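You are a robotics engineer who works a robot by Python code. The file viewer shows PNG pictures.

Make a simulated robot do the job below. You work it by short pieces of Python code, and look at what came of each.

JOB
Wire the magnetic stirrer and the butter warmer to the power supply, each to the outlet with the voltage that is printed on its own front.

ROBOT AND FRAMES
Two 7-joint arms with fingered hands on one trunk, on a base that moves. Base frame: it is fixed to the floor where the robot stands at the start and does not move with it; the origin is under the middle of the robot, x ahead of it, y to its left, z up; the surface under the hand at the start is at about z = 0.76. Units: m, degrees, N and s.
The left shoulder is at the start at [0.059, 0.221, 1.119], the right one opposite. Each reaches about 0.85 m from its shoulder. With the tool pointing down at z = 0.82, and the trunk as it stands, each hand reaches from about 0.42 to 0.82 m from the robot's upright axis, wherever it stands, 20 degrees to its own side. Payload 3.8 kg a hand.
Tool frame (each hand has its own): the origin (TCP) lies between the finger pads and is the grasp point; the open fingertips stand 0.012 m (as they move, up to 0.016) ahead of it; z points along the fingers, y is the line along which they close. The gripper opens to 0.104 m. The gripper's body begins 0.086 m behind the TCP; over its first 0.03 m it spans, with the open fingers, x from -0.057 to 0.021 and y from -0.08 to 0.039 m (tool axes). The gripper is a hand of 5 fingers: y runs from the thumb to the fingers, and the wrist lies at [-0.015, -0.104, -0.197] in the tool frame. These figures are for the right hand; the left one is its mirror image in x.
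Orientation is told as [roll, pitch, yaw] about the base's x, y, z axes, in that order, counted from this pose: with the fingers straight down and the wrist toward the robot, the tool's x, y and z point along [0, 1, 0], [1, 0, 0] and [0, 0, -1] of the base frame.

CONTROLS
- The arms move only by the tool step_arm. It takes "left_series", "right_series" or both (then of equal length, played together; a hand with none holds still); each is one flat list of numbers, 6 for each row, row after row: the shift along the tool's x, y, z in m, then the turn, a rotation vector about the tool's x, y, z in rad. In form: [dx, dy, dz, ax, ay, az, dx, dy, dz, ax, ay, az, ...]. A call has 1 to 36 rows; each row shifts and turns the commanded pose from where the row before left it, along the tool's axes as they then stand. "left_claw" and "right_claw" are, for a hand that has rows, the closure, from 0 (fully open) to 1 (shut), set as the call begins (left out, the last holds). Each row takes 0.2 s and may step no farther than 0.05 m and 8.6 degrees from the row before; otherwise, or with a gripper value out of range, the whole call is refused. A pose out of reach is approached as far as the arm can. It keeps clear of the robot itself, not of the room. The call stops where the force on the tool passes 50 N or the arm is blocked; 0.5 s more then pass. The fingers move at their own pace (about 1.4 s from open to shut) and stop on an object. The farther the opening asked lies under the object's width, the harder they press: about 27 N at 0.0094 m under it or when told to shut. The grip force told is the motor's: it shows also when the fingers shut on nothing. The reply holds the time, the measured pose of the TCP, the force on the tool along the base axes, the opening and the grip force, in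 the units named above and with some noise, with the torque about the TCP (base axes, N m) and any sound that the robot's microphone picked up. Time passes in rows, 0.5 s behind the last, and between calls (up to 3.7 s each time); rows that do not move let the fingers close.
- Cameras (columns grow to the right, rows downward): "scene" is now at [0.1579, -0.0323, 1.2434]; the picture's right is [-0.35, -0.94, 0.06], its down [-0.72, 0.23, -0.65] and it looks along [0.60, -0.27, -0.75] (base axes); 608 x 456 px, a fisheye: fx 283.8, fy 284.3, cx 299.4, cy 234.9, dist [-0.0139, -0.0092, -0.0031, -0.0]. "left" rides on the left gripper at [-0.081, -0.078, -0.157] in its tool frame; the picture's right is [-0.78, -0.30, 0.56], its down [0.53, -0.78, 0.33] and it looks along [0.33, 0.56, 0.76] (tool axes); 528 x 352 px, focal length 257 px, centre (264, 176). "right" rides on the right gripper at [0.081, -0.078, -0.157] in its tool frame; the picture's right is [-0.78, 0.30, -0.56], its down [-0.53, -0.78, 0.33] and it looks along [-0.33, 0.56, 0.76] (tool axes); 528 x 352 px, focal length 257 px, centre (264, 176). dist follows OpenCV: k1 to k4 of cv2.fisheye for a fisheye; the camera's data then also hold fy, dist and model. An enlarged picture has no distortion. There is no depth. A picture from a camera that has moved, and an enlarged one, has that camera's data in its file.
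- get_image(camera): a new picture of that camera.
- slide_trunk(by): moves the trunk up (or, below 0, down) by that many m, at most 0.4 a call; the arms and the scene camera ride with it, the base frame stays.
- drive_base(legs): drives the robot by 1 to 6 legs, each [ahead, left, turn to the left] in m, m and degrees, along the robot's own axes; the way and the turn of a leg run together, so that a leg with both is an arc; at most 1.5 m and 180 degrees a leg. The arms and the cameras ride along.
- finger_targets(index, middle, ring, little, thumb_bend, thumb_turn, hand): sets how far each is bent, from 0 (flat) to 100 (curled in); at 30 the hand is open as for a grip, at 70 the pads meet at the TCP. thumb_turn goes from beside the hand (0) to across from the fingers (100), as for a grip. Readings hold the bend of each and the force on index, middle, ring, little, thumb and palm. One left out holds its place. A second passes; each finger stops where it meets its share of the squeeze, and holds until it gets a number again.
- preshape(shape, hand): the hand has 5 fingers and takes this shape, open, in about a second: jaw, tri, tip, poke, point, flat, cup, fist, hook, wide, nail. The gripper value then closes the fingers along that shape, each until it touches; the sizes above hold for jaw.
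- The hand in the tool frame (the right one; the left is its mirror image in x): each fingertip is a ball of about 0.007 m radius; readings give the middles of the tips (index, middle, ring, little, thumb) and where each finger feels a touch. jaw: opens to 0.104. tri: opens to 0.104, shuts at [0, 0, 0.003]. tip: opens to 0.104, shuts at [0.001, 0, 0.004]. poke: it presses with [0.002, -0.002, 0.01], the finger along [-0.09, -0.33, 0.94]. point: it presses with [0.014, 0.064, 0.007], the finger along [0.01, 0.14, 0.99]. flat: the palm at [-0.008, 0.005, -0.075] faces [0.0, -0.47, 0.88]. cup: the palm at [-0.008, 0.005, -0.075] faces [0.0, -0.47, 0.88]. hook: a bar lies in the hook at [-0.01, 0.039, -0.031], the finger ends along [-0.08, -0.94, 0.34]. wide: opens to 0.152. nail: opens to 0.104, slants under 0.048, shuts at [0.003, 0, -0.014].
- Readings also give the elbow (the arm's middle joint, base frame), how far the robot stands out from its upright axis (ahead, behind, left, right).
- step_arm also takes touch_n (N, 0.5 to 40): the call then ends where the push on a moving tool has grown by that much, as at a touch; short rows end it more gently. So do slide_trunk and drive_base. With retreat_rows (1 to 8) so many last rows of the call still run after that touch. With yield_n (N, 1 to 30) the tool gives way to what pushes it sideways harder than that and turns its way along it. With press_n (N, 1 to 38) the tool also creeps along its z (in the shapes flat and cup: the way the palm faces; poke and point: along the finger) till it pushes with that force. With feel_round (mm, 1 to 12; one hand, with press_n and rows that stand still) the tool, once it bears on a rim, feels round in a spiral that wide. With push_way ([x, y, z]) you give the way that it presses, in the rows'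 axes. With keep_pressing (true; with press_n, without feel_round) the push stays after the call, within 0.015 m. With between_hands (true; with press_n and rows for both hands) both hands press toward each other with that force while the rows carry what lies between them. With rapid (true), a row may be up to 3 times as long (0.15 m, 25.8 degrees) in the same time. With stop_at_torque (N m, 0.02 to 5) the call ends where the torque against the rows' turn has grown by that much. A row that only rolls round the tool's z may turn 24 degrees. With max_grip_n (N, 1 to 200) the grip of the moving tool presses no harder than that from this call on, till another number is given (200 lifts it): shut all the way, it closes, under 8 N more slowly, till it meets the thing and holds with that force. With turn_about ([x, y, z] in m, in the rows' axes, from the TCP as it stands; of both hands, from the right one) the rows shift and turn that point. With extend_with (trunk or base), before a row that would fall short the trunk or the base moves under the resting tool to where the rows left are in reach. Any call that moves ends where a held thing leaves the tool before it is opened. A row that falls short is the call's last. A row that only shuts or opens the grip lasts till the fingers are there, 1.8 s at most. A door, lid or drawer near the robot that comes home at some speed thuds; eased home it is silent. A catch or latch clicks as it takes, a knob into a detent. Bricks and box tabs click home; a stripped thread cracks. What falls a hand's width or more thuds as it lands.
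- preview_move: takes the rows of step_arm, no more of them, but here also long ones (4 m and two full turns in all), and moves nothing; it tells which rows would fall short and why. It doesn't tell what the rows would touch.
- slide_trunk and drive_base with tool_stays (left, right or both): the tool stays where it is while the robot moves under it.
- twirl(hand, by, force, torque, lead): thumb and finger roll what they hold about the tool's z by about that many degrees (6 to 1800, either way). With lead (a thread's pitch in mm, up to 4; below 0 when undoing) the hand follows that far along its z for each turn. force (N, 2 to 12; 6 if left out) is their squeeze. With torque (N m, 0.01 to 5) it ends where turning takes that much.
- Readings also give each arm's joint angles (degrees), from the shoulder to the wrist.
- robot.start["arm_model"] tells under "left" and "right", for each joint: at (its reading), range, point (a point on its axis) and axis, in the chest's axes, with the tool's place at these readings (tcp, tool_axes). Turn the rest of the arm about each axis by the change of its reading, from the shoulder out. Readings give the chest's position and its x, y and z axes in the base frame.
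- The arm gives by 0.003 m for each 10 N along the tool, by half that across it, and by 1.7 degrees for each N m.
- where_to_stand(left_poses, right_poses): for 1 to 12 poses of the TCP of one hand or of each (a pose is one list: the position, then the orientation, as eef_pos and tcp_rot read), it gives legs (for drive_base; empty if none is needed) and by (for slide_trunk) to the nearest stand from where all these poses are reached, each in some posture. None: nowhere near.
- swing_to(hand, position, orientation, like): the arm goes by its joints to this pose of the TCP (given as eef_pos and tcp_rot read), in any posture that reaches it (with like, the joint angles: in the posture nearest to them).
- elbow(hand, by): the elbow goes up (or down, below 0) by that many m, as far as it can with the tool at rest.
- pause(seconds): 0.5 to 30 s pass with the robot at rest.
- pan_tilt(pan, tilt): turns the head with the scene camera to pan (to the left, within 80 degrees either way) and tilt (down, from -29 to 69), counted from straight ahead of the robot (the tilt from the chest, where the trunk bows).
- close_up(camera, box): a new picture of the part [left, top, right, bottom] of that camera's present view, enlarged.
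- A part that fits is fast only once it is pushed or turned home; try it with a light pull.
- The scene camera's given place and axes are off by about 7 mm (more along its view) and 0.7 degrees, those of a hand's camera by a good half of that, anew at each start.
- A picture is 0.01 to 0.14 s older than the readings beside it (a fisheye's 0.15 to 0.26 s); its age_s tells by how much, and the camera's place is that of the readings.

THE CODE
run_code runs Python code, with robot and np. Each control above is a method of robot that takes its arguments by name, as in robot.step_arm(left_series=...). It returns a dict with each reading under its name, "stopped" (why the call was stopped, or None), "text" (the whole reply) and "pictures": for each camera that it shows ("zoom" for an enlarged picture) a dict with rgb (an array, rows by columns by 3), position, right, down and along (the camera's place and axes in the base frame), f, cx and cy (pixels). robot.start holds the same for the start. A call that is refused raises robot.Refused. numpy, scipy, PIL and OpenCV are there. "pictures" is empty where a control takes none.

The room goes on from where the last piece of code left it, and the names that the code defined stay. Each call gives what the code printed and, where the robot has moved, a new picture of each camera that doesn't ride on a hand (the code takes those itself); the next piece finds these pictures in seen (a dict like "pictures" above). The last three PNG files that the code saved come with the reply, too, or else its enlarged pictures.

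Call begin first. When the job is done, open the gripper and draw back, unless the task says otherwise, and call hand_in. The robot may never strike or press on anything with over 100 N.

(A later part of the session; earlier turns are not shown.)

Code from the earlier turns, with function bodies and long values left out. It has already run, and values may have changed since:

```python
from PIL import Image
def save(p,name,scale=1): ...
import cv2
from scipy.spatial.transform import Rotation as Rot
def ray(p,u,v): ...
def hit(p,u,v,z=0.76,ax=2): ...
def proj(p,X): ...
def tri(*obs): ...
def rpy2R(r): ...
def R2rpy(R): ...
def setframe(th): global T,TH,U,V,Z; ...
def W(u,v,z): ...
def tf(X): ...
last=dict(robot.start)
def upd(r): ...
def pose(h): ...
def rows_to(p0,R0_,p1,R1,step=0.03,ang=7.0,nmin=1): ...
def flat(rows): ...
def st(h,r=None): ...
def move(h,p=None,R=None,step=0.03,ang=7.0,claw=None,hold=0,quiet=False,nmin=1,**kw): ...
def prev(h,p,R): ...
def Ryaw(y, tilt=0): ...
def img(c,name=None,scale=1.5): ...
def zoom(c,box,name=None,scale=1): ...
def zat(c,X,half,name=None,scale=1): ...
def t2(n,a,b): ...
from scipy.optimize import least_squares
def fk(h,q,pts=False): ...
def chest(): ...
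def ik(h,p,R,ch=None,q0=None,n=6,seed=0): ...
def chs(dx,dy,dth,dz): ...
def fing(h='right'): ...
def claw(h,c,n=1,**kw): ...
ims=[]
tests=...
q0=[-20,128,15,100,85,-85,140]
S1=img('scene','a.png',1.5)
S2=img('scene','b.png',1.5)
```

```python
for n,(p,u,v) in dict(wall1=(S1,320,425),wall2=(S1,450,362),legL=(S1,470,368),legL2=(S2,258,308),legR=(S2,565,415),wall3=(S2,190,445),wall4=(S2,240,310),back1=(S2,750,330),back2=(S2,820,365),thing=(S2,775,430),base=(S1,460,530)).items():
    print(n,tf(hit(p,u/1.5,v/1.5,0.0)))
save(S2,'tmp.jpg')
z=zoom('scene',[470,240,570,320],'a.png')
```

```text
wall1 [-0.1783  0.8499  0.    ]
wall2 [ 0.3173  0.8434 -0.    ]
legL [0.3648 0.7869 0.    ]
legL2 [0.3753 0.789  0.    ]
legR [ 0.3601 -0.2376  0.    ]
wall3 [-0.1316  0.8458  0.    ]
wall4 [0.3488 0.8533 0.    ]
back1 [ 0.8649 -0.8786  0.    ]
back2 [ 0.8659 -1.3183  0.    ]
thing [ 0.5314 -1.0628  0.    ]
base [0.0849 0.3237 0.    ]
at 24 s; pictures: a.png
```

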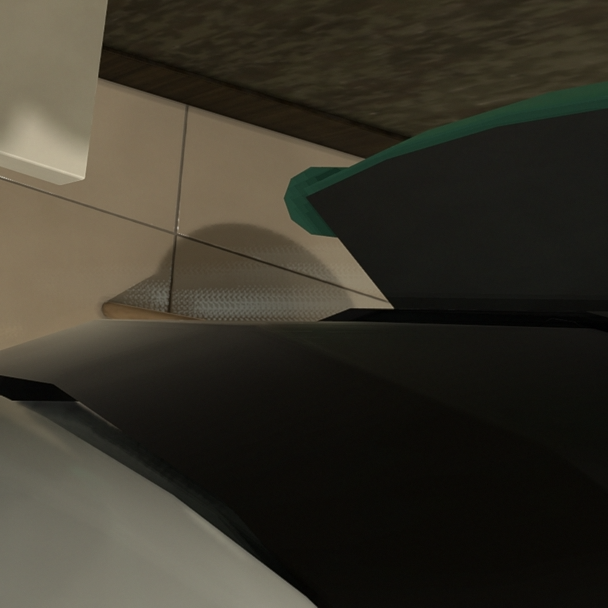

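```python
r=upd(robot.drive_base(legs=[[0.08,0.18,0],[0,0,-18.5]]));print(r['text'])
upd(robot.pan_tilt(pan=-25,tilt=38));
```

```text
clock: 28.6
left_eef_pos: [0.6234, 0.0553, 1.0269]
left_tcp_rot: [0.1, 0.1, -18.6]
left_wrist_force: [-0.6, 0.5, 0.3]
left_torque: [-0.03, -0.01, -0.03]
left_width: 0.1036
left_grasp_force: 0.1
left_shape: jaw
left_bend: [30.0, 30.0, 30.0, 30.0, 30.0, 97.0]
left_finger forces: [0.0, 0.0, 0.1, 0.1, 0.0, 0.0]
left_fingertips: [[-0.0061, 0.0576, 0.0033], [0.0119, 0.0588, 0.0045], [0.0279, 0.0606, -0.0003], [0.0431, 0.056, -0.0194], [0.0002, -0.0585, 0.0019]]
left_joint angles: [68.6, 10.8, -34.6, 103.2, 22.8, -114.2, 39.9]
left_elbow: [0.4652, 0.3223, 0.986]
right_eef_pos: [0.3512, -0.3503, 1.0087]
right_tcp_rot: [0.0, 0.0, -18.5]
right_wrist_force: [-0.1, 0.0, -0.9]
right_torque: [0.0, 0.03, 0.01]
right_width: 0.0972
right_grasp_force: 0.1
right_shape: tip
right_bend: [30.0, 93.0, 95.0, 96.0, 35.0, 97.0]
right_finger forces: [0.0, 0.1, 0.0, 0.1, 0.0, 0.0]
right_fingertips: [[0.0002, 0.0576, 0.0026], [-0.0092, -0.0038, -0.0477], [-0.0252, -0.0071, -0.0551], [-0.0361, -0.0075, -0.0619], [-0.0001, -0.0589, 0.0006]]
right_joint angles: [42.4, 124.2, -33.2, 123.4, 105.7, -42.2, 17.2]
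right_elbow: [-0.0707, -0.2675, 1.2609]
trunk travel left (down, up): [-0.2, 0.256]
robot x, y, heading: [0.0759, 0.1793, -18.6]
stands out: [0.631, 0.361, 0.326, 0.542]
chest position: [0.0986, 0.1732, 1.125]
chest axes: [[0.9334, -0.3146, -0.1724], [0.3193, 0.9477, -0.0006], [0.1635, -0.0545, 0.985]]
head pan, tilt: [0.0, 65.1]
at 30 s; pictures: scene
```

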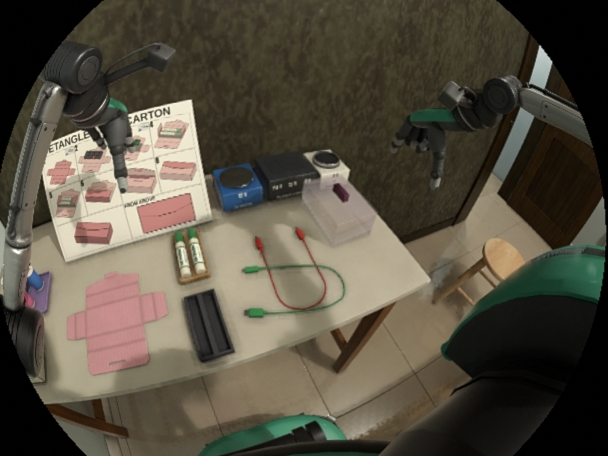

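```python
views={'right':[],'left':[],'scene':[]}
def snap(h,targets,half=70):
    p=img(h);d={'full':p,'pose':pose(h) if h!='scene' else None,'z':[]}
    for X in targets:
        u,v=proj(p,X);H,Wd=p['rgb'].shape[:2]
        if (np.array(X)-p['position'])@p['along']<0.02 or not(0<u<Wd and 0<v<H): continue
        hw=half*1.5 if h!='scene' else half
        u=np.clip(u,hw,Wd-hw);v=np.clip(v,half,H-half)
        d['z'].append(zoom(h,[u-hw,v-half,u+hw,v+half]))
    views[h].append(d);return d
TG=[W(0.71,-0.04,0.79),W(0.6,0.15,0.77),W(0.74,0.25,0.84),W(0.71,-0.2,0.79)]
for p,R in [(W(0.50,-0.15,0.96),Ryaw(0,0)),(W(0.52,-0.08,0.95),Ryaw(25,15)),(W(0.55,0.02,0.94),Ryaw(0,25)),(W(0.58,0.03,0.93),Ryaw(-35,25))]:
    print(prev('right',p,R)[:200])
    move('right',p,R,step=0.04,ang=8);d=snap('right',TG);print(last['right_joint angles'],tf(last['right_elbow']))
Image.fromarray(np.vstack([np.hstack([views['right'][i]['full']['rgb'] for i in ij]) for ij in((0,1),(2,3))])).save('a.png')
```

```text
every row is in reach
right fingertips at the last pose, as now bent (base frame): [[0.481, -0.32, 0.958], [0.42, -0.309, 1.007], [0.412, -0.323, 1.015], [0.407, -0.334, 1.022], [0.37, -0.283, 0.959]]
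right uvz [ 0.4993 -0.1522  0.9604] rpy [0.0, 0.0, -18.5] F(uvz) [-0.2 -0.2 -0.2] w 0.0972 g 0.0 ff [0.0, 0.1, 0.0, 0.0, 0.1, 0.0] stop None
[12.2, 115.2, -6.6, 123.0, 84.8, -42.6, 42.0] [ 0.1016 -0.2907  1.2393]
every row is in reach
right fingertips at the last pose, as now bent (base frame): [[0.526, -0.233, 0.947], [0.467, -0.261, 0.992], [0.466, -0.279, 0.996], [0.467, -0.291, 1.0], [0.41, -0.246, 0.948]]
right uvz [ 0.5214 -0.0773  0.9493] rpy [14.7, 0.1, 6.6] F(uvz) [-0.7 -0.2  0.2] w 0.0972 g 0.1 ff [0.0, 0.0, 0.0, 0.0, 0.1, 0.0] stop None
[-18.2, 109.1, 22.2, 109.7, 120.3, -40.8, -2.7] [ 0.1529 -0.2997  1.1978]
every row is in reach
right fingertips at the last pose, as now bent (base frame): [[0.583, -0.175, 0.939], [0.514, -0.183, 0.979], [0.506, -0.199, 0.98], [0.501, -0.21, 0.981], [0.472, -0.138, 0.94]]
right uvz [0.5514 0.019  0.9415] rpy [25.5, 0.1, -18.7] F(uvz) [-0.7 -0.2 -0.5] w 0.0972 g 0.1 ff [0.0, 0.0, 0.0, 0.1, 0.0, 0.1] stop None
[-17.9, 143.3, 9.8, 117.6, 111.6, -5.5, 55.7] [ 0.2151 -0.1952  1.3142]
every row is in reach
right fingertips at the last pose, as now bent (base frame): [[0.593, -0.202, 0.928], [0.533, -0.169, 0.968], [0.517, -0.177, 0.969], [0.506, -0.184, 0.97], [0.523, -0.108, 0.928
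right uvz [0.5783 0.0311 0.9303] rpy [25.1, -0.3, -53.7] F(uvz) [-0.3 -0.2 -0.1] w 0.0972 g 0.1 ff [0.0, 0.0, 0.1, 0.0, 0.1, 0.0] stop None
[-37.5, 135.4, 38.2, 120.2, 55.8, -51.2, 131.7] [ 0.2559 -0.2209  1.2539]
at 48 s; pictures: scene, a.png
```

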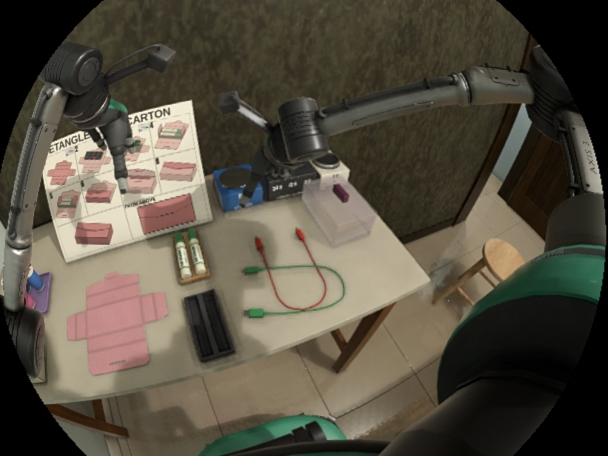

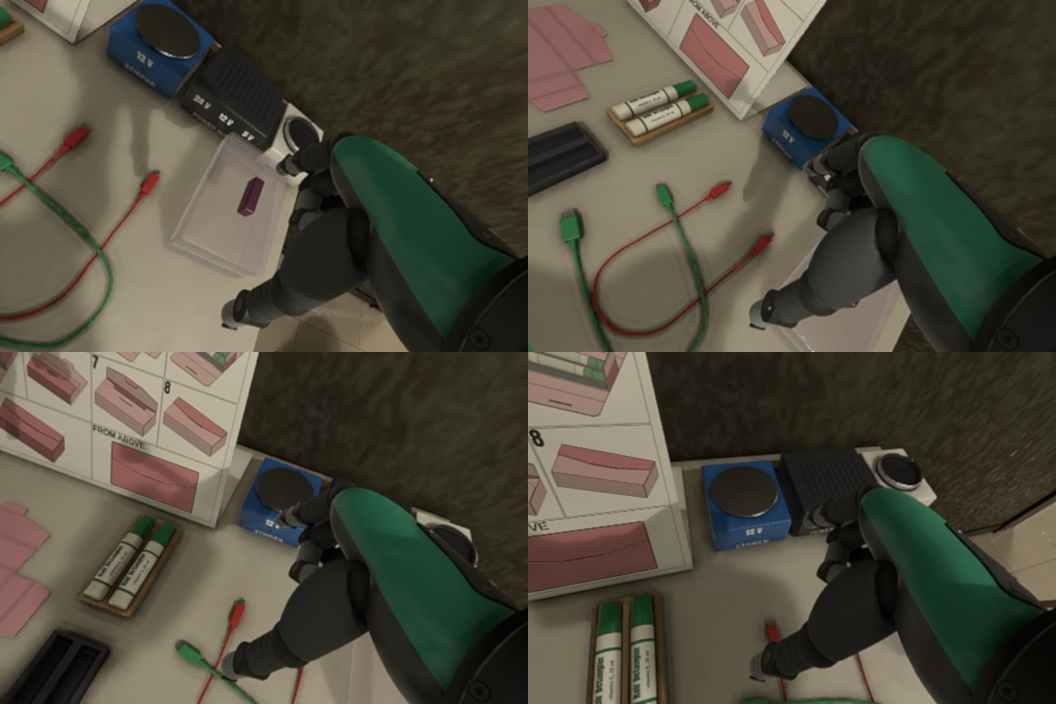

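```python
for p,R in [(W(0.56,0.0,0.92),Ryaw(-65,30)),(W(0.52,-0.05,0.92),Ryaw(-90,35)),(W(0.60,-0.03,0.92),Ryaw(-90,20)),(W(0.52,-0.12,0.93),Ryaw(-50,35))]:
    t=prev('right',p,R);print(t[:100])
    if not t.startswith('every'): print(t);continue
    move('right',p,R,step=0.04,ang=8);d=snap('right',TG);print(last['right_joint angles'],tf(last['right_elbow']))
vs=views['right'][4:]
while len(vs)<4: vs.append(vs[-1])
Image.fromarray(np.vstack([np.hstack([vs[i]['full']['rgb'] for i in ij]) for ij in((0,1),(2,3))])).save('a.png')
```

```text
every row is in reach
right fingertips at the last pose, as now bent (base frame): [[0.538, -0.237, 
right uvz [ 0.5613 -0.001   0.9187] rpy [29.9, 0.2, -83.4] F(uvz) [-0.9 -0.4  0.5] w 0.0972 g 0.0 ff [0.0, 0.1, 0.0, 0.0, 0.0, 0.0] stop None
[-46.4, 135.2, 47.4, 123.6, 54.4, -77.6, 159.0] [ 0.2761 -0.2151  1.2246]
right hand would fall short: row 4 (row 4: joint 1, 7 at its end (1 is at the shoulder); short by 0.
right hand would fall short: row 4 (row 4: joint 1, 7 at its end (1 is at the shoulder); short by 0.005 m and 2.0 degrees; another posture of the arm reaches the last pose; with extend_with the robot looks for a place from which the rows are in reach)
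right fingertips at the last pose, as now bent (base frame): [[0.459, -0.268, 0.919], [0.445, -0.198, 0.954], [0.429, -0.19, 0.951], [0.417, -0.185, 0.951], [0.495, -0.157, 0.92]]
every row is in reach
right fingertips at the last pose, as now bent (base frame): [[0.54, -0.275, 0
right uvz [ 0.6014 -0.0284  0.9201] rpy [19.9, 0.0, -108.5] F(uvz) [-0.4  0.5 -1.3] w 0.0972 g 0.0 ff [0.1, 0.0, 0.1, 0.0, 0.0, 0.1] stop None
[-55.4, 146.9, 56.7, 98.3, 74.2, -92.9, 158.0] [ 0.318  -0.1652  1.209 ]
every row is in reach
right fingertips at the last pose, as now bent (base frame): [[0.474, -0.334, 
right uvz [ 0.5189 -0.1216  0.9299] rpy [34.9, -0.2, -68.2] F(uvz) [ 0.  -0.1  0. ] w 0.0972 g 0.2 ff [0.0, 0.1, 0.0, 0.0, 0.1, 0.1] stop None
[-37.0, 85.2, 40.8, 134.7, 39.5, -62.0, 115.3] [ 0.088  -0.318   1.0997]
at 61 s; pictures: scene, a.png
```

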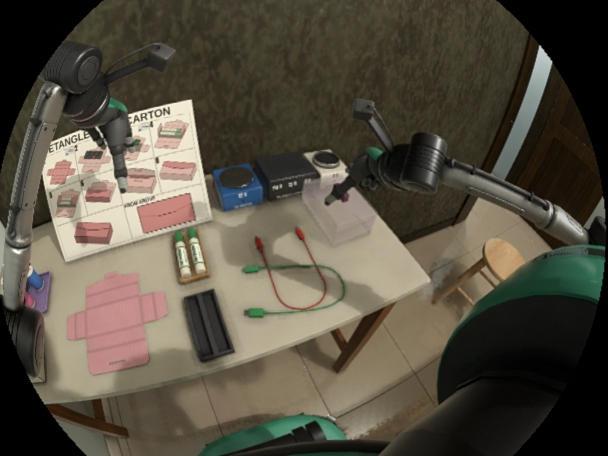

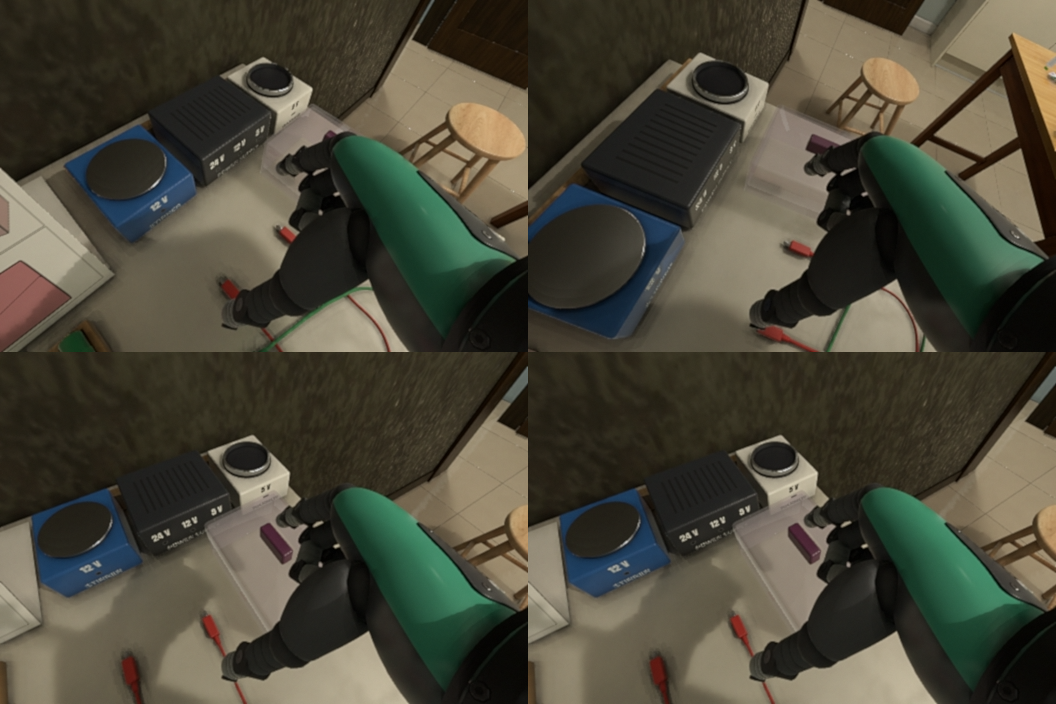

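```python
move('right',W(0.48,-0.25,0.98),Ryaw(-30,20),step=0.04,ang=8)
for p,R in [(W(0.54,0.2,0.98),Ryaw(-20,-10)),(W(0.52,0.12,0.96),Ryaw(-50,-15)),(W(0.52,0.05,0.94),Ryaw(-75,-25)),(W(0.50,0.12,0.95),Ryaw(-30,-35)),(W(0.50,0.16,0.95),Ryaw(-60,0))]:
    t=prev('left',p,R);print(t[:30])
    if not t.startswith('every'): print(t);continue
    move('left',p,R,step=0.04,ang=8);d=snap('left',TG);print(last['left_joint angles'],tf(last['left_elbow']))
vs=views['left'][:]
while len(vs)<6: vs.append(vs[-1])
Image.fromarray(np.vstack([np.hstack([vs[i]['full']['rgb'] for i in ij]) for ij in((0,1),(2,3),(4,5))])).save('a.png')
```

```text
right uvz [ 0.4779 -0.2516  0.9836] rpy [20.5, -0.2, -48.7] F(uvz) [-0.3  0.5  0.7] w 0.0972 g 0.1 ff [0.1, 0.0, 0.0, 0.0, 0.0, 0.1] stop None
every row is in reach
left fin
left uvz [0.5395 0.2    0.9803] rpy [-9.8, 0.1, -38.5] F(uvz) [1.  0.1 1.3] w 0.1036 g 0.0 ff [0.0, 0.0, 0.1, 0.0, 0.0, 0.0] stop None
[58.6, 14.0, -33.2, 109.6, 36.9, -100.7, 33.1] [0.3106 0.4714 0.9474]
every row is in reach
left fin
left uvz [0.5193 0.1212 0.9603] rpy [-14.9, -0.2, -68.4] F(uvz) [-0.5  0.8 -0.3] w 0.1036 g 0.0 ff [0.1, 0.0, 0.0, 0.1, 0.0, 0.0] stop None
[64.3, 12.1, -41.3, 96.7, 59.4, -87.4, 13.4] [0.3267 0.46   0.9715]
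every row is in reach
left fin
left uvz [0.5168 0.0494 0.9399] rpy [-25.2, 0.2, -93.7] F(uvz) [0.1 0.  0.2] w 0.1036 g 0.0 ff [0.1, 0.1, 0.0, 0.1, 0.0, 0.1] stop None
[74.5, -2.5, -46.5, 62.0, 80.2, -86.4, -15.5] [0.3514 0.3841 1.0133]
every row is in reach
left fin
left uvz [0.5042 0.1192 0.9512] rpy [-35.3, 0.0, -48.2] F(uvz) [ 0.7  0.9 -0.5] w 0.1036 g 0.0 ff [0.0, 0.0, 0.0, 0.0, 0.0, 0.1] stop None
[56.3, 21.6, -41.8, 106.4, 61.6, -73.8, 39.7] [0.2936 0.5053 0.9429]
every row is in reach
left fin
left uvz [0.5007 0.1605 0.9492] rpy [0.4, -0.1, -78.8] F(uvz) [-0.1 -0.3  0.3] w 0.1036 g 0.0 ff [0.0, 0.0, 0.0, 0.0, 0.0, 0.1] stop None
[68.7, 24.4, -51.0, 107.8, 62.8, -83.1, 6.0] [0.3237 0.517  0.994 ]
at 85 s; pictures: scene, a.png
```

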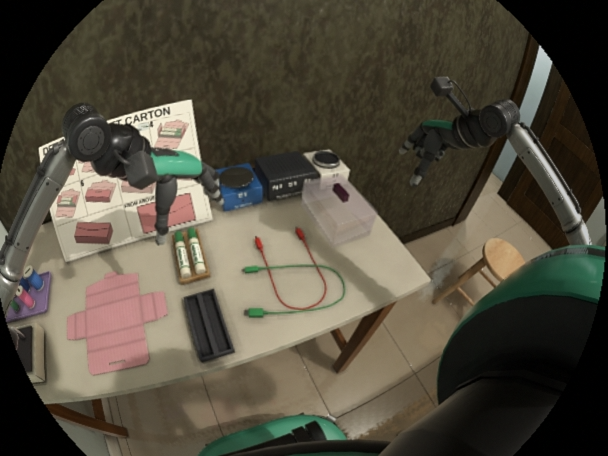

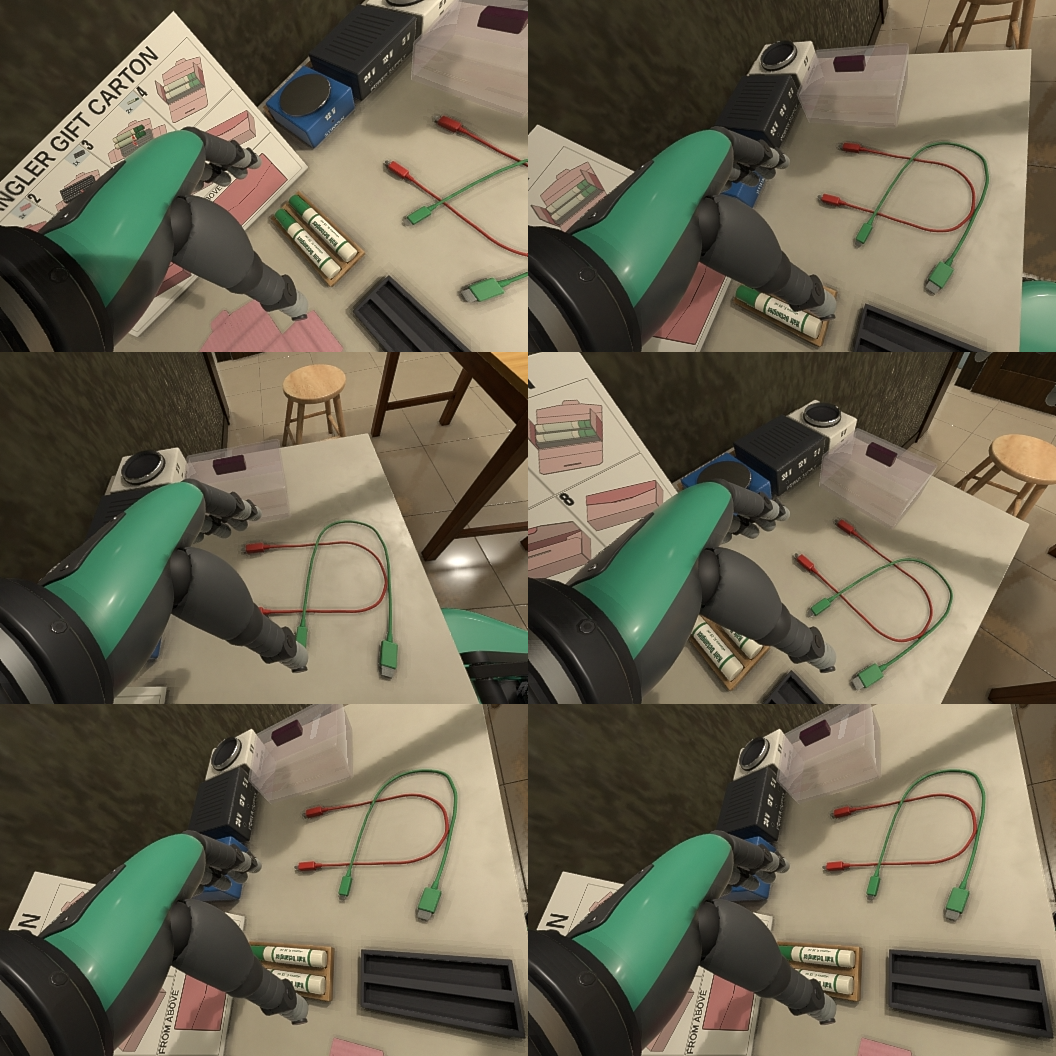

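```python
move('left',W(0.50,0.33,1.02),Ryaw(-30,0),step=0.04,ang=8)
for pt in ((-25,38),(0,45),(-10,30)):
    upd(robot.pan_tilt(pan=pt[0],tilt=pt[1]));robot.pause(seconds=0.5);snap('scene',[W(0.71,-0.04,0.79),W(0.6,0.15,0.77),W(0.74,0.25,0.84),W(0.71,-0.2,0.79),W(0.5,0.0,0.77)],half=55)
upd(robot.pan_tilt(pan=-25,tilt=40))
sift=cv2.SIFT_create(nfeatures=2500,contrastThreshold=0.015)
def camR(p): 
    M=np.stack([p['right'],p['down'],p['along']],1);u_,s_,v_=np.linalg.svd(M);return u_@v_
def handmask(h,xy):
    u=264+257*xy[:,0];v=176+257*xy[:,1]
    if h=='scene': return np.ones(len(u),bool)
    if h=='left': u=528-u
    poly=np.array([[210,352],[205,290],[265,230],[262,145],[330,115],[380,120],[528,235],[528,352]],np.float32)
    return np.array([cv2.pointPolygonTest(poly,(float(a),float(b)),False)<0 for a,b in zip(u,v)])
FE=[]
for h in views:
    for d in views[h]:
        XY=[];DS=[];WT=[]
        for p in ([d['full']] if h!='scene' else [])+d['z']:
            g=cv2.cvtColor(p['rgb'],cv2.COLOR_RGB2GRAY)
            k,ds=sift.detectAndCompute(g,None)
            if ds is None: continue
            uv=np.array([x.pt for x in k]);sz=np.array([x.size for x in k])
            xy=(uv-[p['cx']-0.5,p['cy']-0.5])/p['f']
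            m=handmask(h,xy)&(sz/p['f']<0.03)
            ds=np.sqrt(ds/ds.sum(1,keepdims=True))
            XY.append(xy[m]);DS.append(ds[m]);WT.append(np.full(m.sum(),1.0))
        xy=np.vstack(XY);dirs=np.c_[xy,np.ones(len(xy))];dirs/=np.linalg.norm(dirs,axis=1,keepdims=True)
        FE.append(dict(h=h,o=np.array(d['full']['position']),R=camR(d['full']),d=dirs,ds=np.vstack(DS).astype(np.float32)))
def rayres(o1,d1,o2,d2):
    n=np.cross(d1,d2);nn=np.linalg.norm(n,axis=-1);b=o2-o1
    dist=(n*b).sum(-1)/nn;t1=(np.cross(b,d2)*n).sum(-1)/nn**2;t2=(np.cross(b,d1)*n).sum(-1)/nn**2
    return dist,t1,t2
MT=[]
bf=cv2.BFMatcher()
for i in range(len(FE)):
    for j in range(i+1,len(FE)):
        a,b=FE[i],FE[j]
        if np.linalg.norm(a['o']-b['o'])<0.04: continue
        mm=bf.knnMatch(a['ds'],b['ds'],k=4);ia=[];ib=[]
        for m in mm:
            alt=[x for x in m[1:] if b['d'][x.trainIdx]@b['d'][m[0].trainIdx]<np.cos(0.012)]
            if alt and m[0].distance<0.8*alt[0].distance: ia.append(m[0].queryIdx);ib.append(m[0].trainIdx)
        if not ia: continue
        d1=a['d'][ia];d2=b['d'][ib]
        dist,t1,t2=rayres(a['o'],d1@a['R'].T,b['o'],d2@b['R'].T)
        X=(a['o']+t1[:,None]*(d1@a['R'].T))@T
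        ok=(abs(dist)<0.008+0.025*t1)&(t1>0.1)&(t2>0.1)&(t1<3)&(X[:,0]<0.93)&(X[:,2]>-0.1)&(X[:,2]<1.2)
        for k in np.where(ok)[0]: MT.append((i,j,d1[k],d2[k]))
print(len(MT));from collections import Counter;print(Counter((FE[i]['h'],FE[j]['h']) for i,j,_,_ in MT))
```

```text
left uvz [0.499  0.3319 1.0188] rpy [-0.1, 0.3, -48.5] F(uvz) [ 0.  -0.6 -0.3] w 0.1036 g 0.2 ff [0.1, 0.0, 0.0, 0.0, 0.0, 0.0] stop None
7766
Counter({('right', 'left'): 1887, ('right', 'scene'): 1662, ('left', 'scene'): 1312, ('right', 'right'): 1100, ('scene', 'scene'): 1073, ('left', 'left'): 732})
at 105 s; pictures: scene, 146_zoom.png, 147_zoom.png, 148_zoom.png
```

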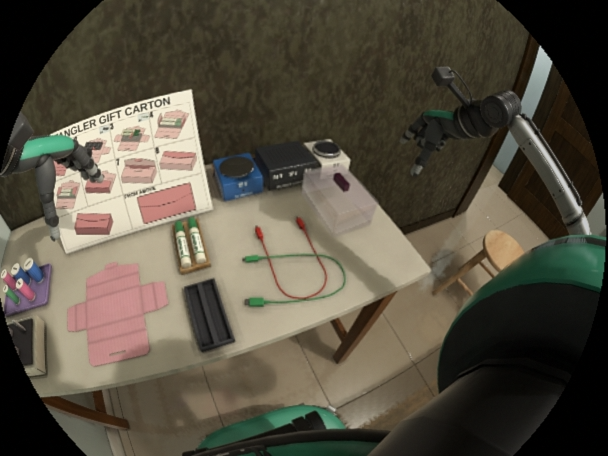

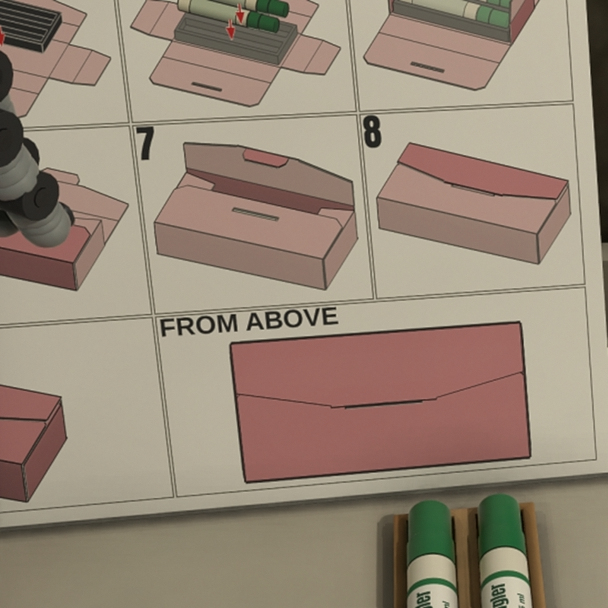

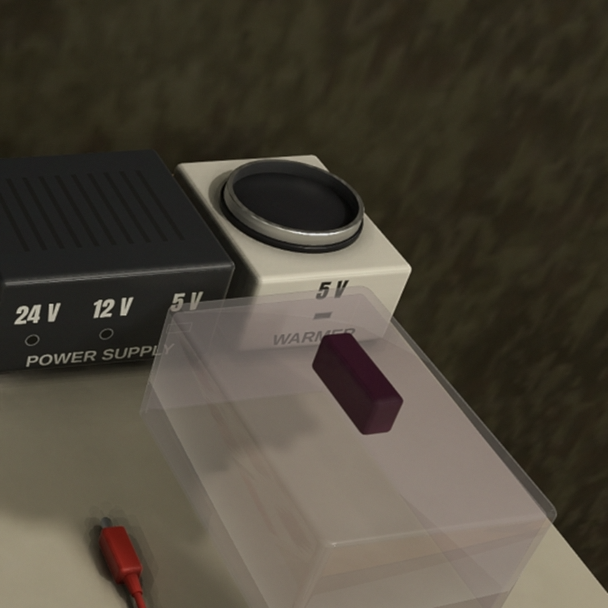

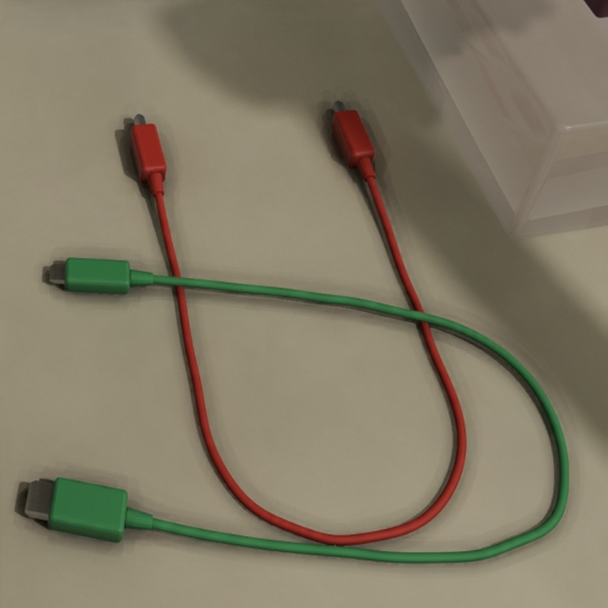

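```python
I=np.array([m[0] for m in MT]);J=np.array([m[1] for m in MT]);D1=np.array([m[2] for m in MT]);D2=np.array([m[3] for m in MT])
HN=['right','left','scene'];nv=len(FE)
def resid(x,sel=slice(None)):
    O=[];RR=[]
    for k,f in enumerate(FE):
        c=x[6*HN.index(f['h']):][:6]+x[18+6*k:][:6]
        O.append(f['o']+f['R']@c[3:]);RR.append(f['R']@Rot.from_rotvec(c[:3]).as_matrix())
    O=np.array(O);RR=np.array(RR)
    dist,t1,t2=rayres(O[I[sel]],np.einsum('nij,nj->ni',RR[I[sel]],D1[sel]),O[J[sel]],np.einsum('nij,nj->ni',RR[J[sel]],D2[sel]))
    return dist/np.sqrt(t1**2+t2**2)
sig=np.r_[[0.007]*3,[0.004]*3,[0.007]*3,[0.004]*3,[0.012]*3,[0.007]*3,np.tile([0.001]*3+[0.0004]*3,nv)]
x=np.zeros(18+6*nv)
for sc in (0.01,0.004,0.002,0.001,0.001):
    e=resid(x);w=1/(1+(e/sc)**2)
    s_=least_squares(lambda x:np.r_[resid(x)*w/0.002,x/sig],x,max_nfev=6);x=s_.x
    e=resid(x);print(sc,np.median(abs(e)),(abs(e)<0.002).mean())
cov=np.linalg.inv(s_.jac.T@s_.jac);sd=np.sqrt(np.diag(cov))
CAL={h:x[6*i:6*i+6].copy() for i,h in enumerate(HN)}
for i,h in enumerate(HN): print(h,np.degrees(CAL[h][:3]),CAL[h][3:]*1000,'sd',np.degrees(sd[6*i:6*i+3]),sd[6*i+3:6*i+6]*1000)
print(np.round(x[18:].reshape(-1,6)*[57.3,57.3,57.3,1000,1000,1000],2))
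```

```text
0.01 0.0010367386618442681 0.6614730878186968
0.004 0.0006033402085618459 0.7642286891578677
0.002 0.0004731365512657706 0.7725985063095545
0.001 0.00045764653456699335 0.7720834406386814
0.001 0.0004525079603943836 0.7727272727272727
right [-0.1865 -0.3056 -0.5351] [ 0.0064 -3.0136  3.0189] sd [0.0583 0.068  0.0723] [0.4952 0.5569 0.8376]
left [ 0.1985 -0.1514 -0.4861] [ 0.6121 -0.6619 -3.6262] sd [0.0655 0.0635 0.0771] [0.5621 0.6236 0.8364]
scene [ 0.3083  0.1325 -0.6952] [ 9.4875  8.8614 -8.3501] sd [0.0942 0.0761 0.0771] [0.8346 1.1579 1.0555]
[[-0.01  0.01  0.01  0.07  0.07 -0.01]
 [-0.02 -0.03 -0.   -0.22  0.03  0.14]
 [-0.03 -0.05 -0.03 -0.34  0.28 -0.02]
 [ 0.03 -0.03  0.04  0.09 -0.47  0.09]
 [ 0.03  0.09  0.    0.44 -0.18 -0.08]
 [ 0.03  0.01 -0.    0.05 -0.13  0.02]
 [-0.04 -0.02 -0.03 -0.09  0.37 -0.1 ]
 [ 0.11  0.02 -0.03  0.06 -0.64 -0.46]
 [-0.1  -0.09 -0.01 -0.6   0.74  0.11]
 [-0.02 -0.01  0.01 -0.06 -0.11 -0.1 ]
 [ 0.07 -0.03 -0.    0.03 -0.58  0.44]
 [-0.05  0.1   0.02  0.58  0.59 -0.03]
 [ 0.02 -0.    0.01 -0.02 -0.17  0.03]
 [-0.02  0.02 -0.01  0.08  0.16 -0.08]
 [-0.   -0.01 -0.01 -0.02  0.03  0.02]]
at 105 s; pictures: none, as the robot has not moved
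```

```python
def fix(p,h):
    if p.get('fixed'): return p
    R=camR(p);c=CAL[h];p['position']=np.array(p['position'])+R@c[3:];R=R@Rot.from_rotvec(c[:3]).as_matrix()
    p['right'],p['down'],p['along']=R[:,0],R[:,1],R[:,2];p['fixed']=True;return p
for h in views:
    for d in views[h]:
        for p in [d['full']]+d['z']: fix(p,h)
def img(c,name=None,scale=1.5):
    p=fix(robot.get_image(camera=c)['pictures'][c],c)
    if name: save(p,name,scale)
    return p
def zoom(c,box,name=None,scale=1):
    p=fix(robot.close_up(camera=c,box=[int(round(b)) for b in box])['pictures']['zoom'],c)
    if name: save(p,name,scale)
    return p
def zat(c,X,half,name=None,scale=1,p=None):
    p=p or img(c);u,v=proj(p,X);H,Wd=p['rgb'].shape[:2];hw=half*Wd/H if c!='scene' else half
    u=np.clip(u,hw,Wd-hw);v=np.clip(v,half,H-half)
    return zoom(c,[u-hw,v-half,u+hw,v+half],name,scale)
def projN(p,X):
    X=X-p['position'];c=np.stack([X@p['right'],X@p['down'],X@p['along']],-1)
    xy=c[...,:2]/np.maximum(c[...,2:],1e-6)
    if p.get('model')=='fisheye':
        r=np.linalg.norm(xy,axis=-1,keepdims=True)+1e-12;th=np.arctan(r);k=p['dist']
        xy=xy/r*th*(1+k[0]*th**2+k[1]*th**4+k[2]*th**6+k[3]*th**8)
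    return xy*[p['f'],p.get('fy',p['f'])]+[p['cx'],p['cy']]
def rect(p,mode,c,ra,rb,ppm=5,grid=0.01,gain=1.0):
    # mode 'front': plane u=c, ra=v range, rb=z range ; 'top': plane z=c, ra=v range, rb=u range ; 'side': plane v=c, ra=u range, rb=z range
    n=int(round((ra[1]-ra[0])*1000*ppm));m=int(round((rb[1]-rb[0])*1000*ppm))
    a=ra[1]-(np.arange(n)+.5)/ppm/1000;b=rb[1]-(np.arange(m)+.5)/ppm/1000
    A,B=np.meshgrid(a,b);Cc=np.full_like(A,c)
    P={'front':np.stack([Cc,A,B],-1),'top':np.stack([B,A,Cc],-1),'side':np.stack([A,Cc,B],-1)}[mode]@T.T
    uv=(projN(p,P)-0.5).astype(np.float32)
    im=cv2.remap(p['rgb'],uv[...,0],uv[...,1],cv2.INTER_CUBIC)
    im=np.ascontiguousarray(np.clip(255*(im/255.)**(1/gain),0,255).astype(np.uint8))
    if grid:
        ov=im.copy()
        for g in np.arange(np.ceil(ra[0]/grid-1e-6),ra[1]/grid+1e-6)*grid:
            x=int(round((ra[1]-g)*1000*ppm));cv2.line(ov,(x,0),(x,m),(0,255,255),1);cv2.putText(im,'%d'%round(g*1000),(x+2,10),0,0.33,(255,255,0),1)
        for g in np.arange(np.ceil(rb[0]/grid-1e-6),rb[1]/grid+1e-6)*grid:
            y=int(round((rb[1]-g)*1000*ppm));cv2.line(ov,(0,y),(n,y),(0,255,255),1);cv2.putText(im,'%d'%round(g*1000),(1,y-2),0,0.33,(255,255,0),1)
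        im=cv2.addWeighted(im,0.8,ov,0.2,0)
    return im
def out(ims,name='a.png',ax=0):
    if ax==0:
        w=max(i.shape[1] for i in ims);ims=[np.pad(i,((0,2),(0,w-i.shape[1]),(0,0))) for i in ims];a=np.vstack(ims)
    else:
        h=max(i.shape[0] for i in ims);ims=[np.pad(i,((0,h-i.shape[0]),(0,2),(0,0))) for i in ims];a=np.hstack(ims)
    if name: Image.fromarray(a).save(name)
    return a
ps=[views['right'][0]['z'][0],views['right'][6]['z'][0],views['scene'][0]['z'][0],views['left'][3]['z'][0]]
out([rect(p,'front',0.71,(-0.17,0.09),(0.75,0.81),ppm=4,gain=1.5) for p in ps]);
```

```text
at 105 s; pictures: a.png
```

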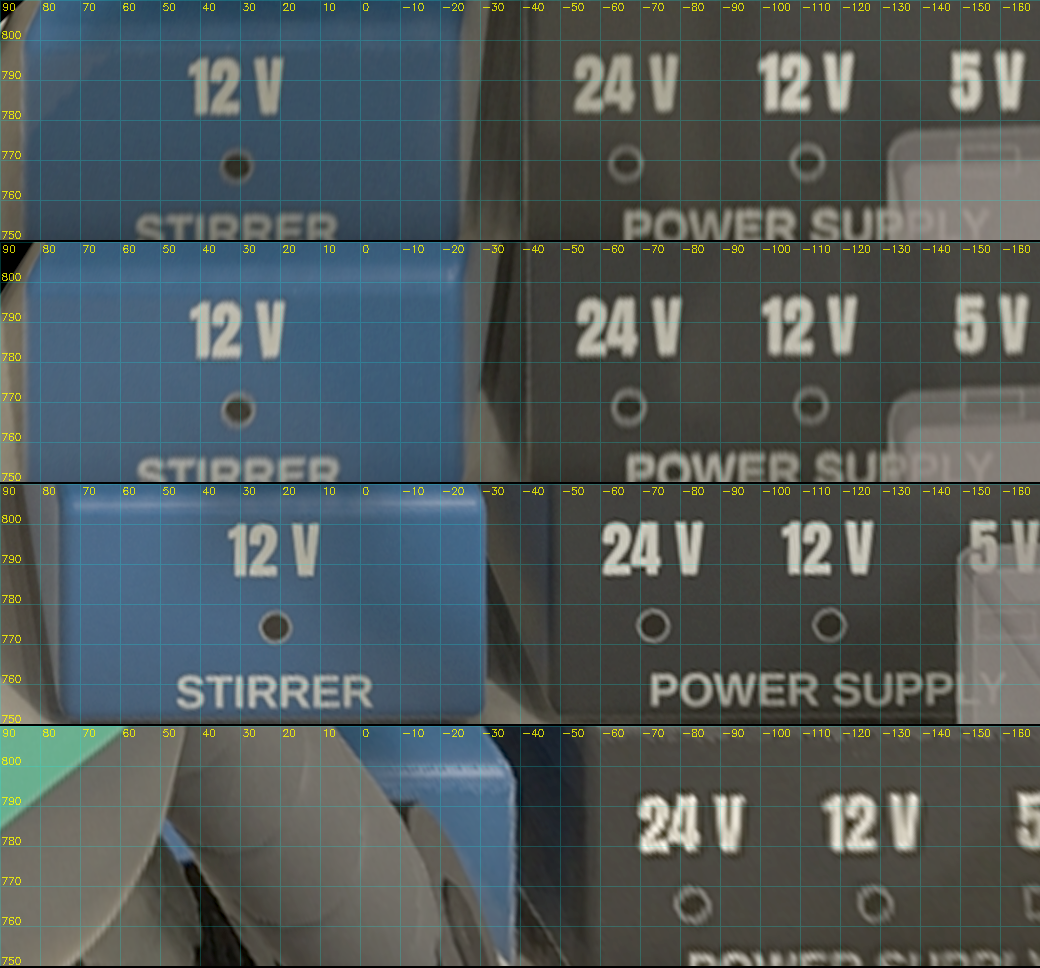

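```python
def tri3(*obs):
    A=np.zeros((3,3));b=np.zeros(3);rs=[]
    for p,P in obs:
        o=np.array(p['position']);d=W(*P)-o;d/=np.linalg.norm(d);M=np.eye(3)-np.outer(d,d);A+=M;b+=M@o;rs.append((M,o))
    X=np.linalg.solve(A,b)
    return tf(X),[round(float(np.linalg.norm(M@(X-o)))*1000,1) for M,o in rs]
def fp(x,y,k,c=0.71,ra1=0.09,rb1=0.81,ppm=4,H=242): return (c,ra1-x/ppm/1000,rb1-(y-k*H)/ppm/1000)
print('stir',tri3((ps[0],fp(237,166,0)),(ps[1],fp(238.5,410,1)),(ps[2],fp(276,627,2))))
print('24',tri3((ps[0],fp(626,163,0)),(ps[1],fp(629,407,1)),(ps[2],fp(653.5,625.5,2)),(ps[3],fp(693,905,3))))
print('12',tri3((ps[0],fp(807.5,161,0)),(ps[1],fp(811,405,1)),(ps[2],fp(829.5,625,2)),(ps[3],fp(875.5,904,3))))
ps2=[views['right'][1]['full'],views['left'][4]['full'],views['scene'][1]['z'][4]]
out([rect(p,'top',0.77,(-0.12,0.14),(0.36,0.62),ppm=2,gain=1.3) for p in ps2],ax=1);
```

```text
stir (array([0.6952, 0.0247, 0.787 ]), [0.8, 0.7, 0.1])
24 (array([ 0.6948, -0.0673,  0.7876]), [0.6, 1.0, 0.2, 0.9])
12 (array([ 0.695 , -0.1103,  0.7877]), [0.6, 1.1, 0.3, 1.0])
at 105 s; pictures: a.png
```

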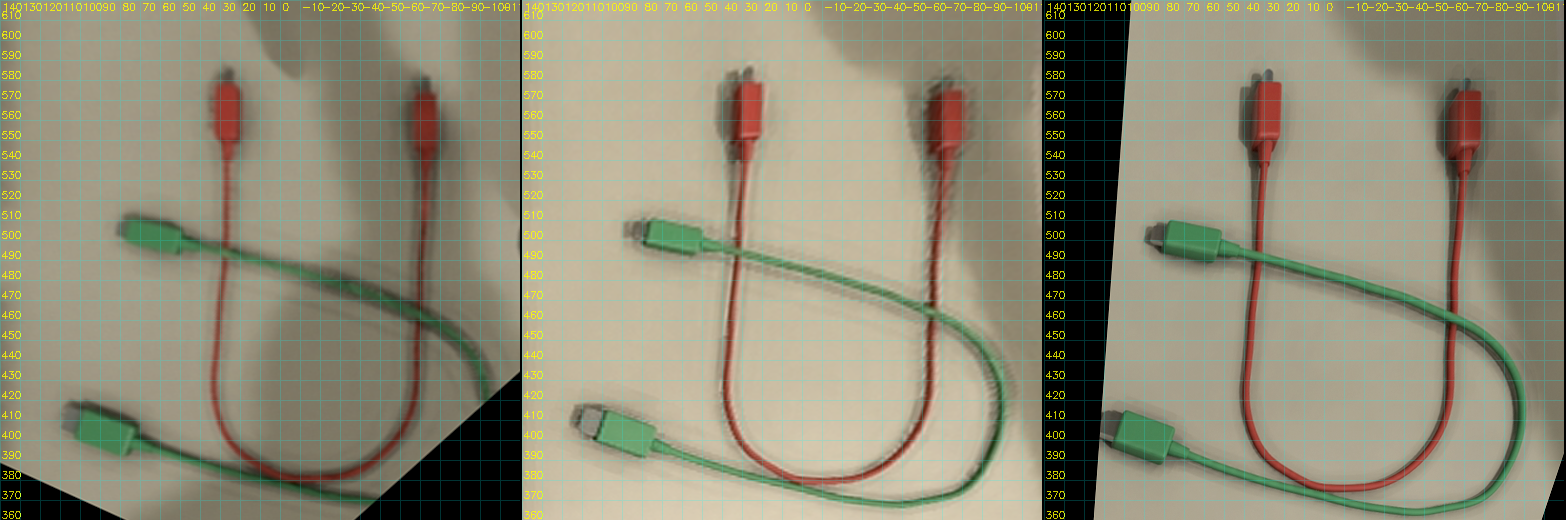

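```python
sc=zat('scene',W(0.58,-0.18,0.81),50)
rc=zat('right',W(0.58,-0.18,0.82),80)
ps3=[sc,rc,views['right'][0]['full'],views['left'][4]['full']]
a=out([rect(p,'top',0.858,(-0.22,-0.14),(0.53,0.63),ppm=4,gain=1.3) for p in ps3],None,ax=1)
b=out([rect(p,'top',0.836,(-0.26,-0.10),(0.47,0.69),ppm=2,gain=1.2,grid=0.02) for p in ps3],None,ax=1)
out([a,b])
sp=img('scene')
out([zat('scene',W(*P),19,p=sp)['rgb'] for P in ((0.405,0.095,0.766),(0.503,0.07,0.766))],'b.png',ax=1);
out([zat('scene',W(*P),19,p=sp)['rgb'] for P in ((0.565,0.028,0.766),(0.56,-0.072,0.766))],'c.png',ax=1);
```

```text
at 113 s; pictures: a.png, b.png, c.png
```

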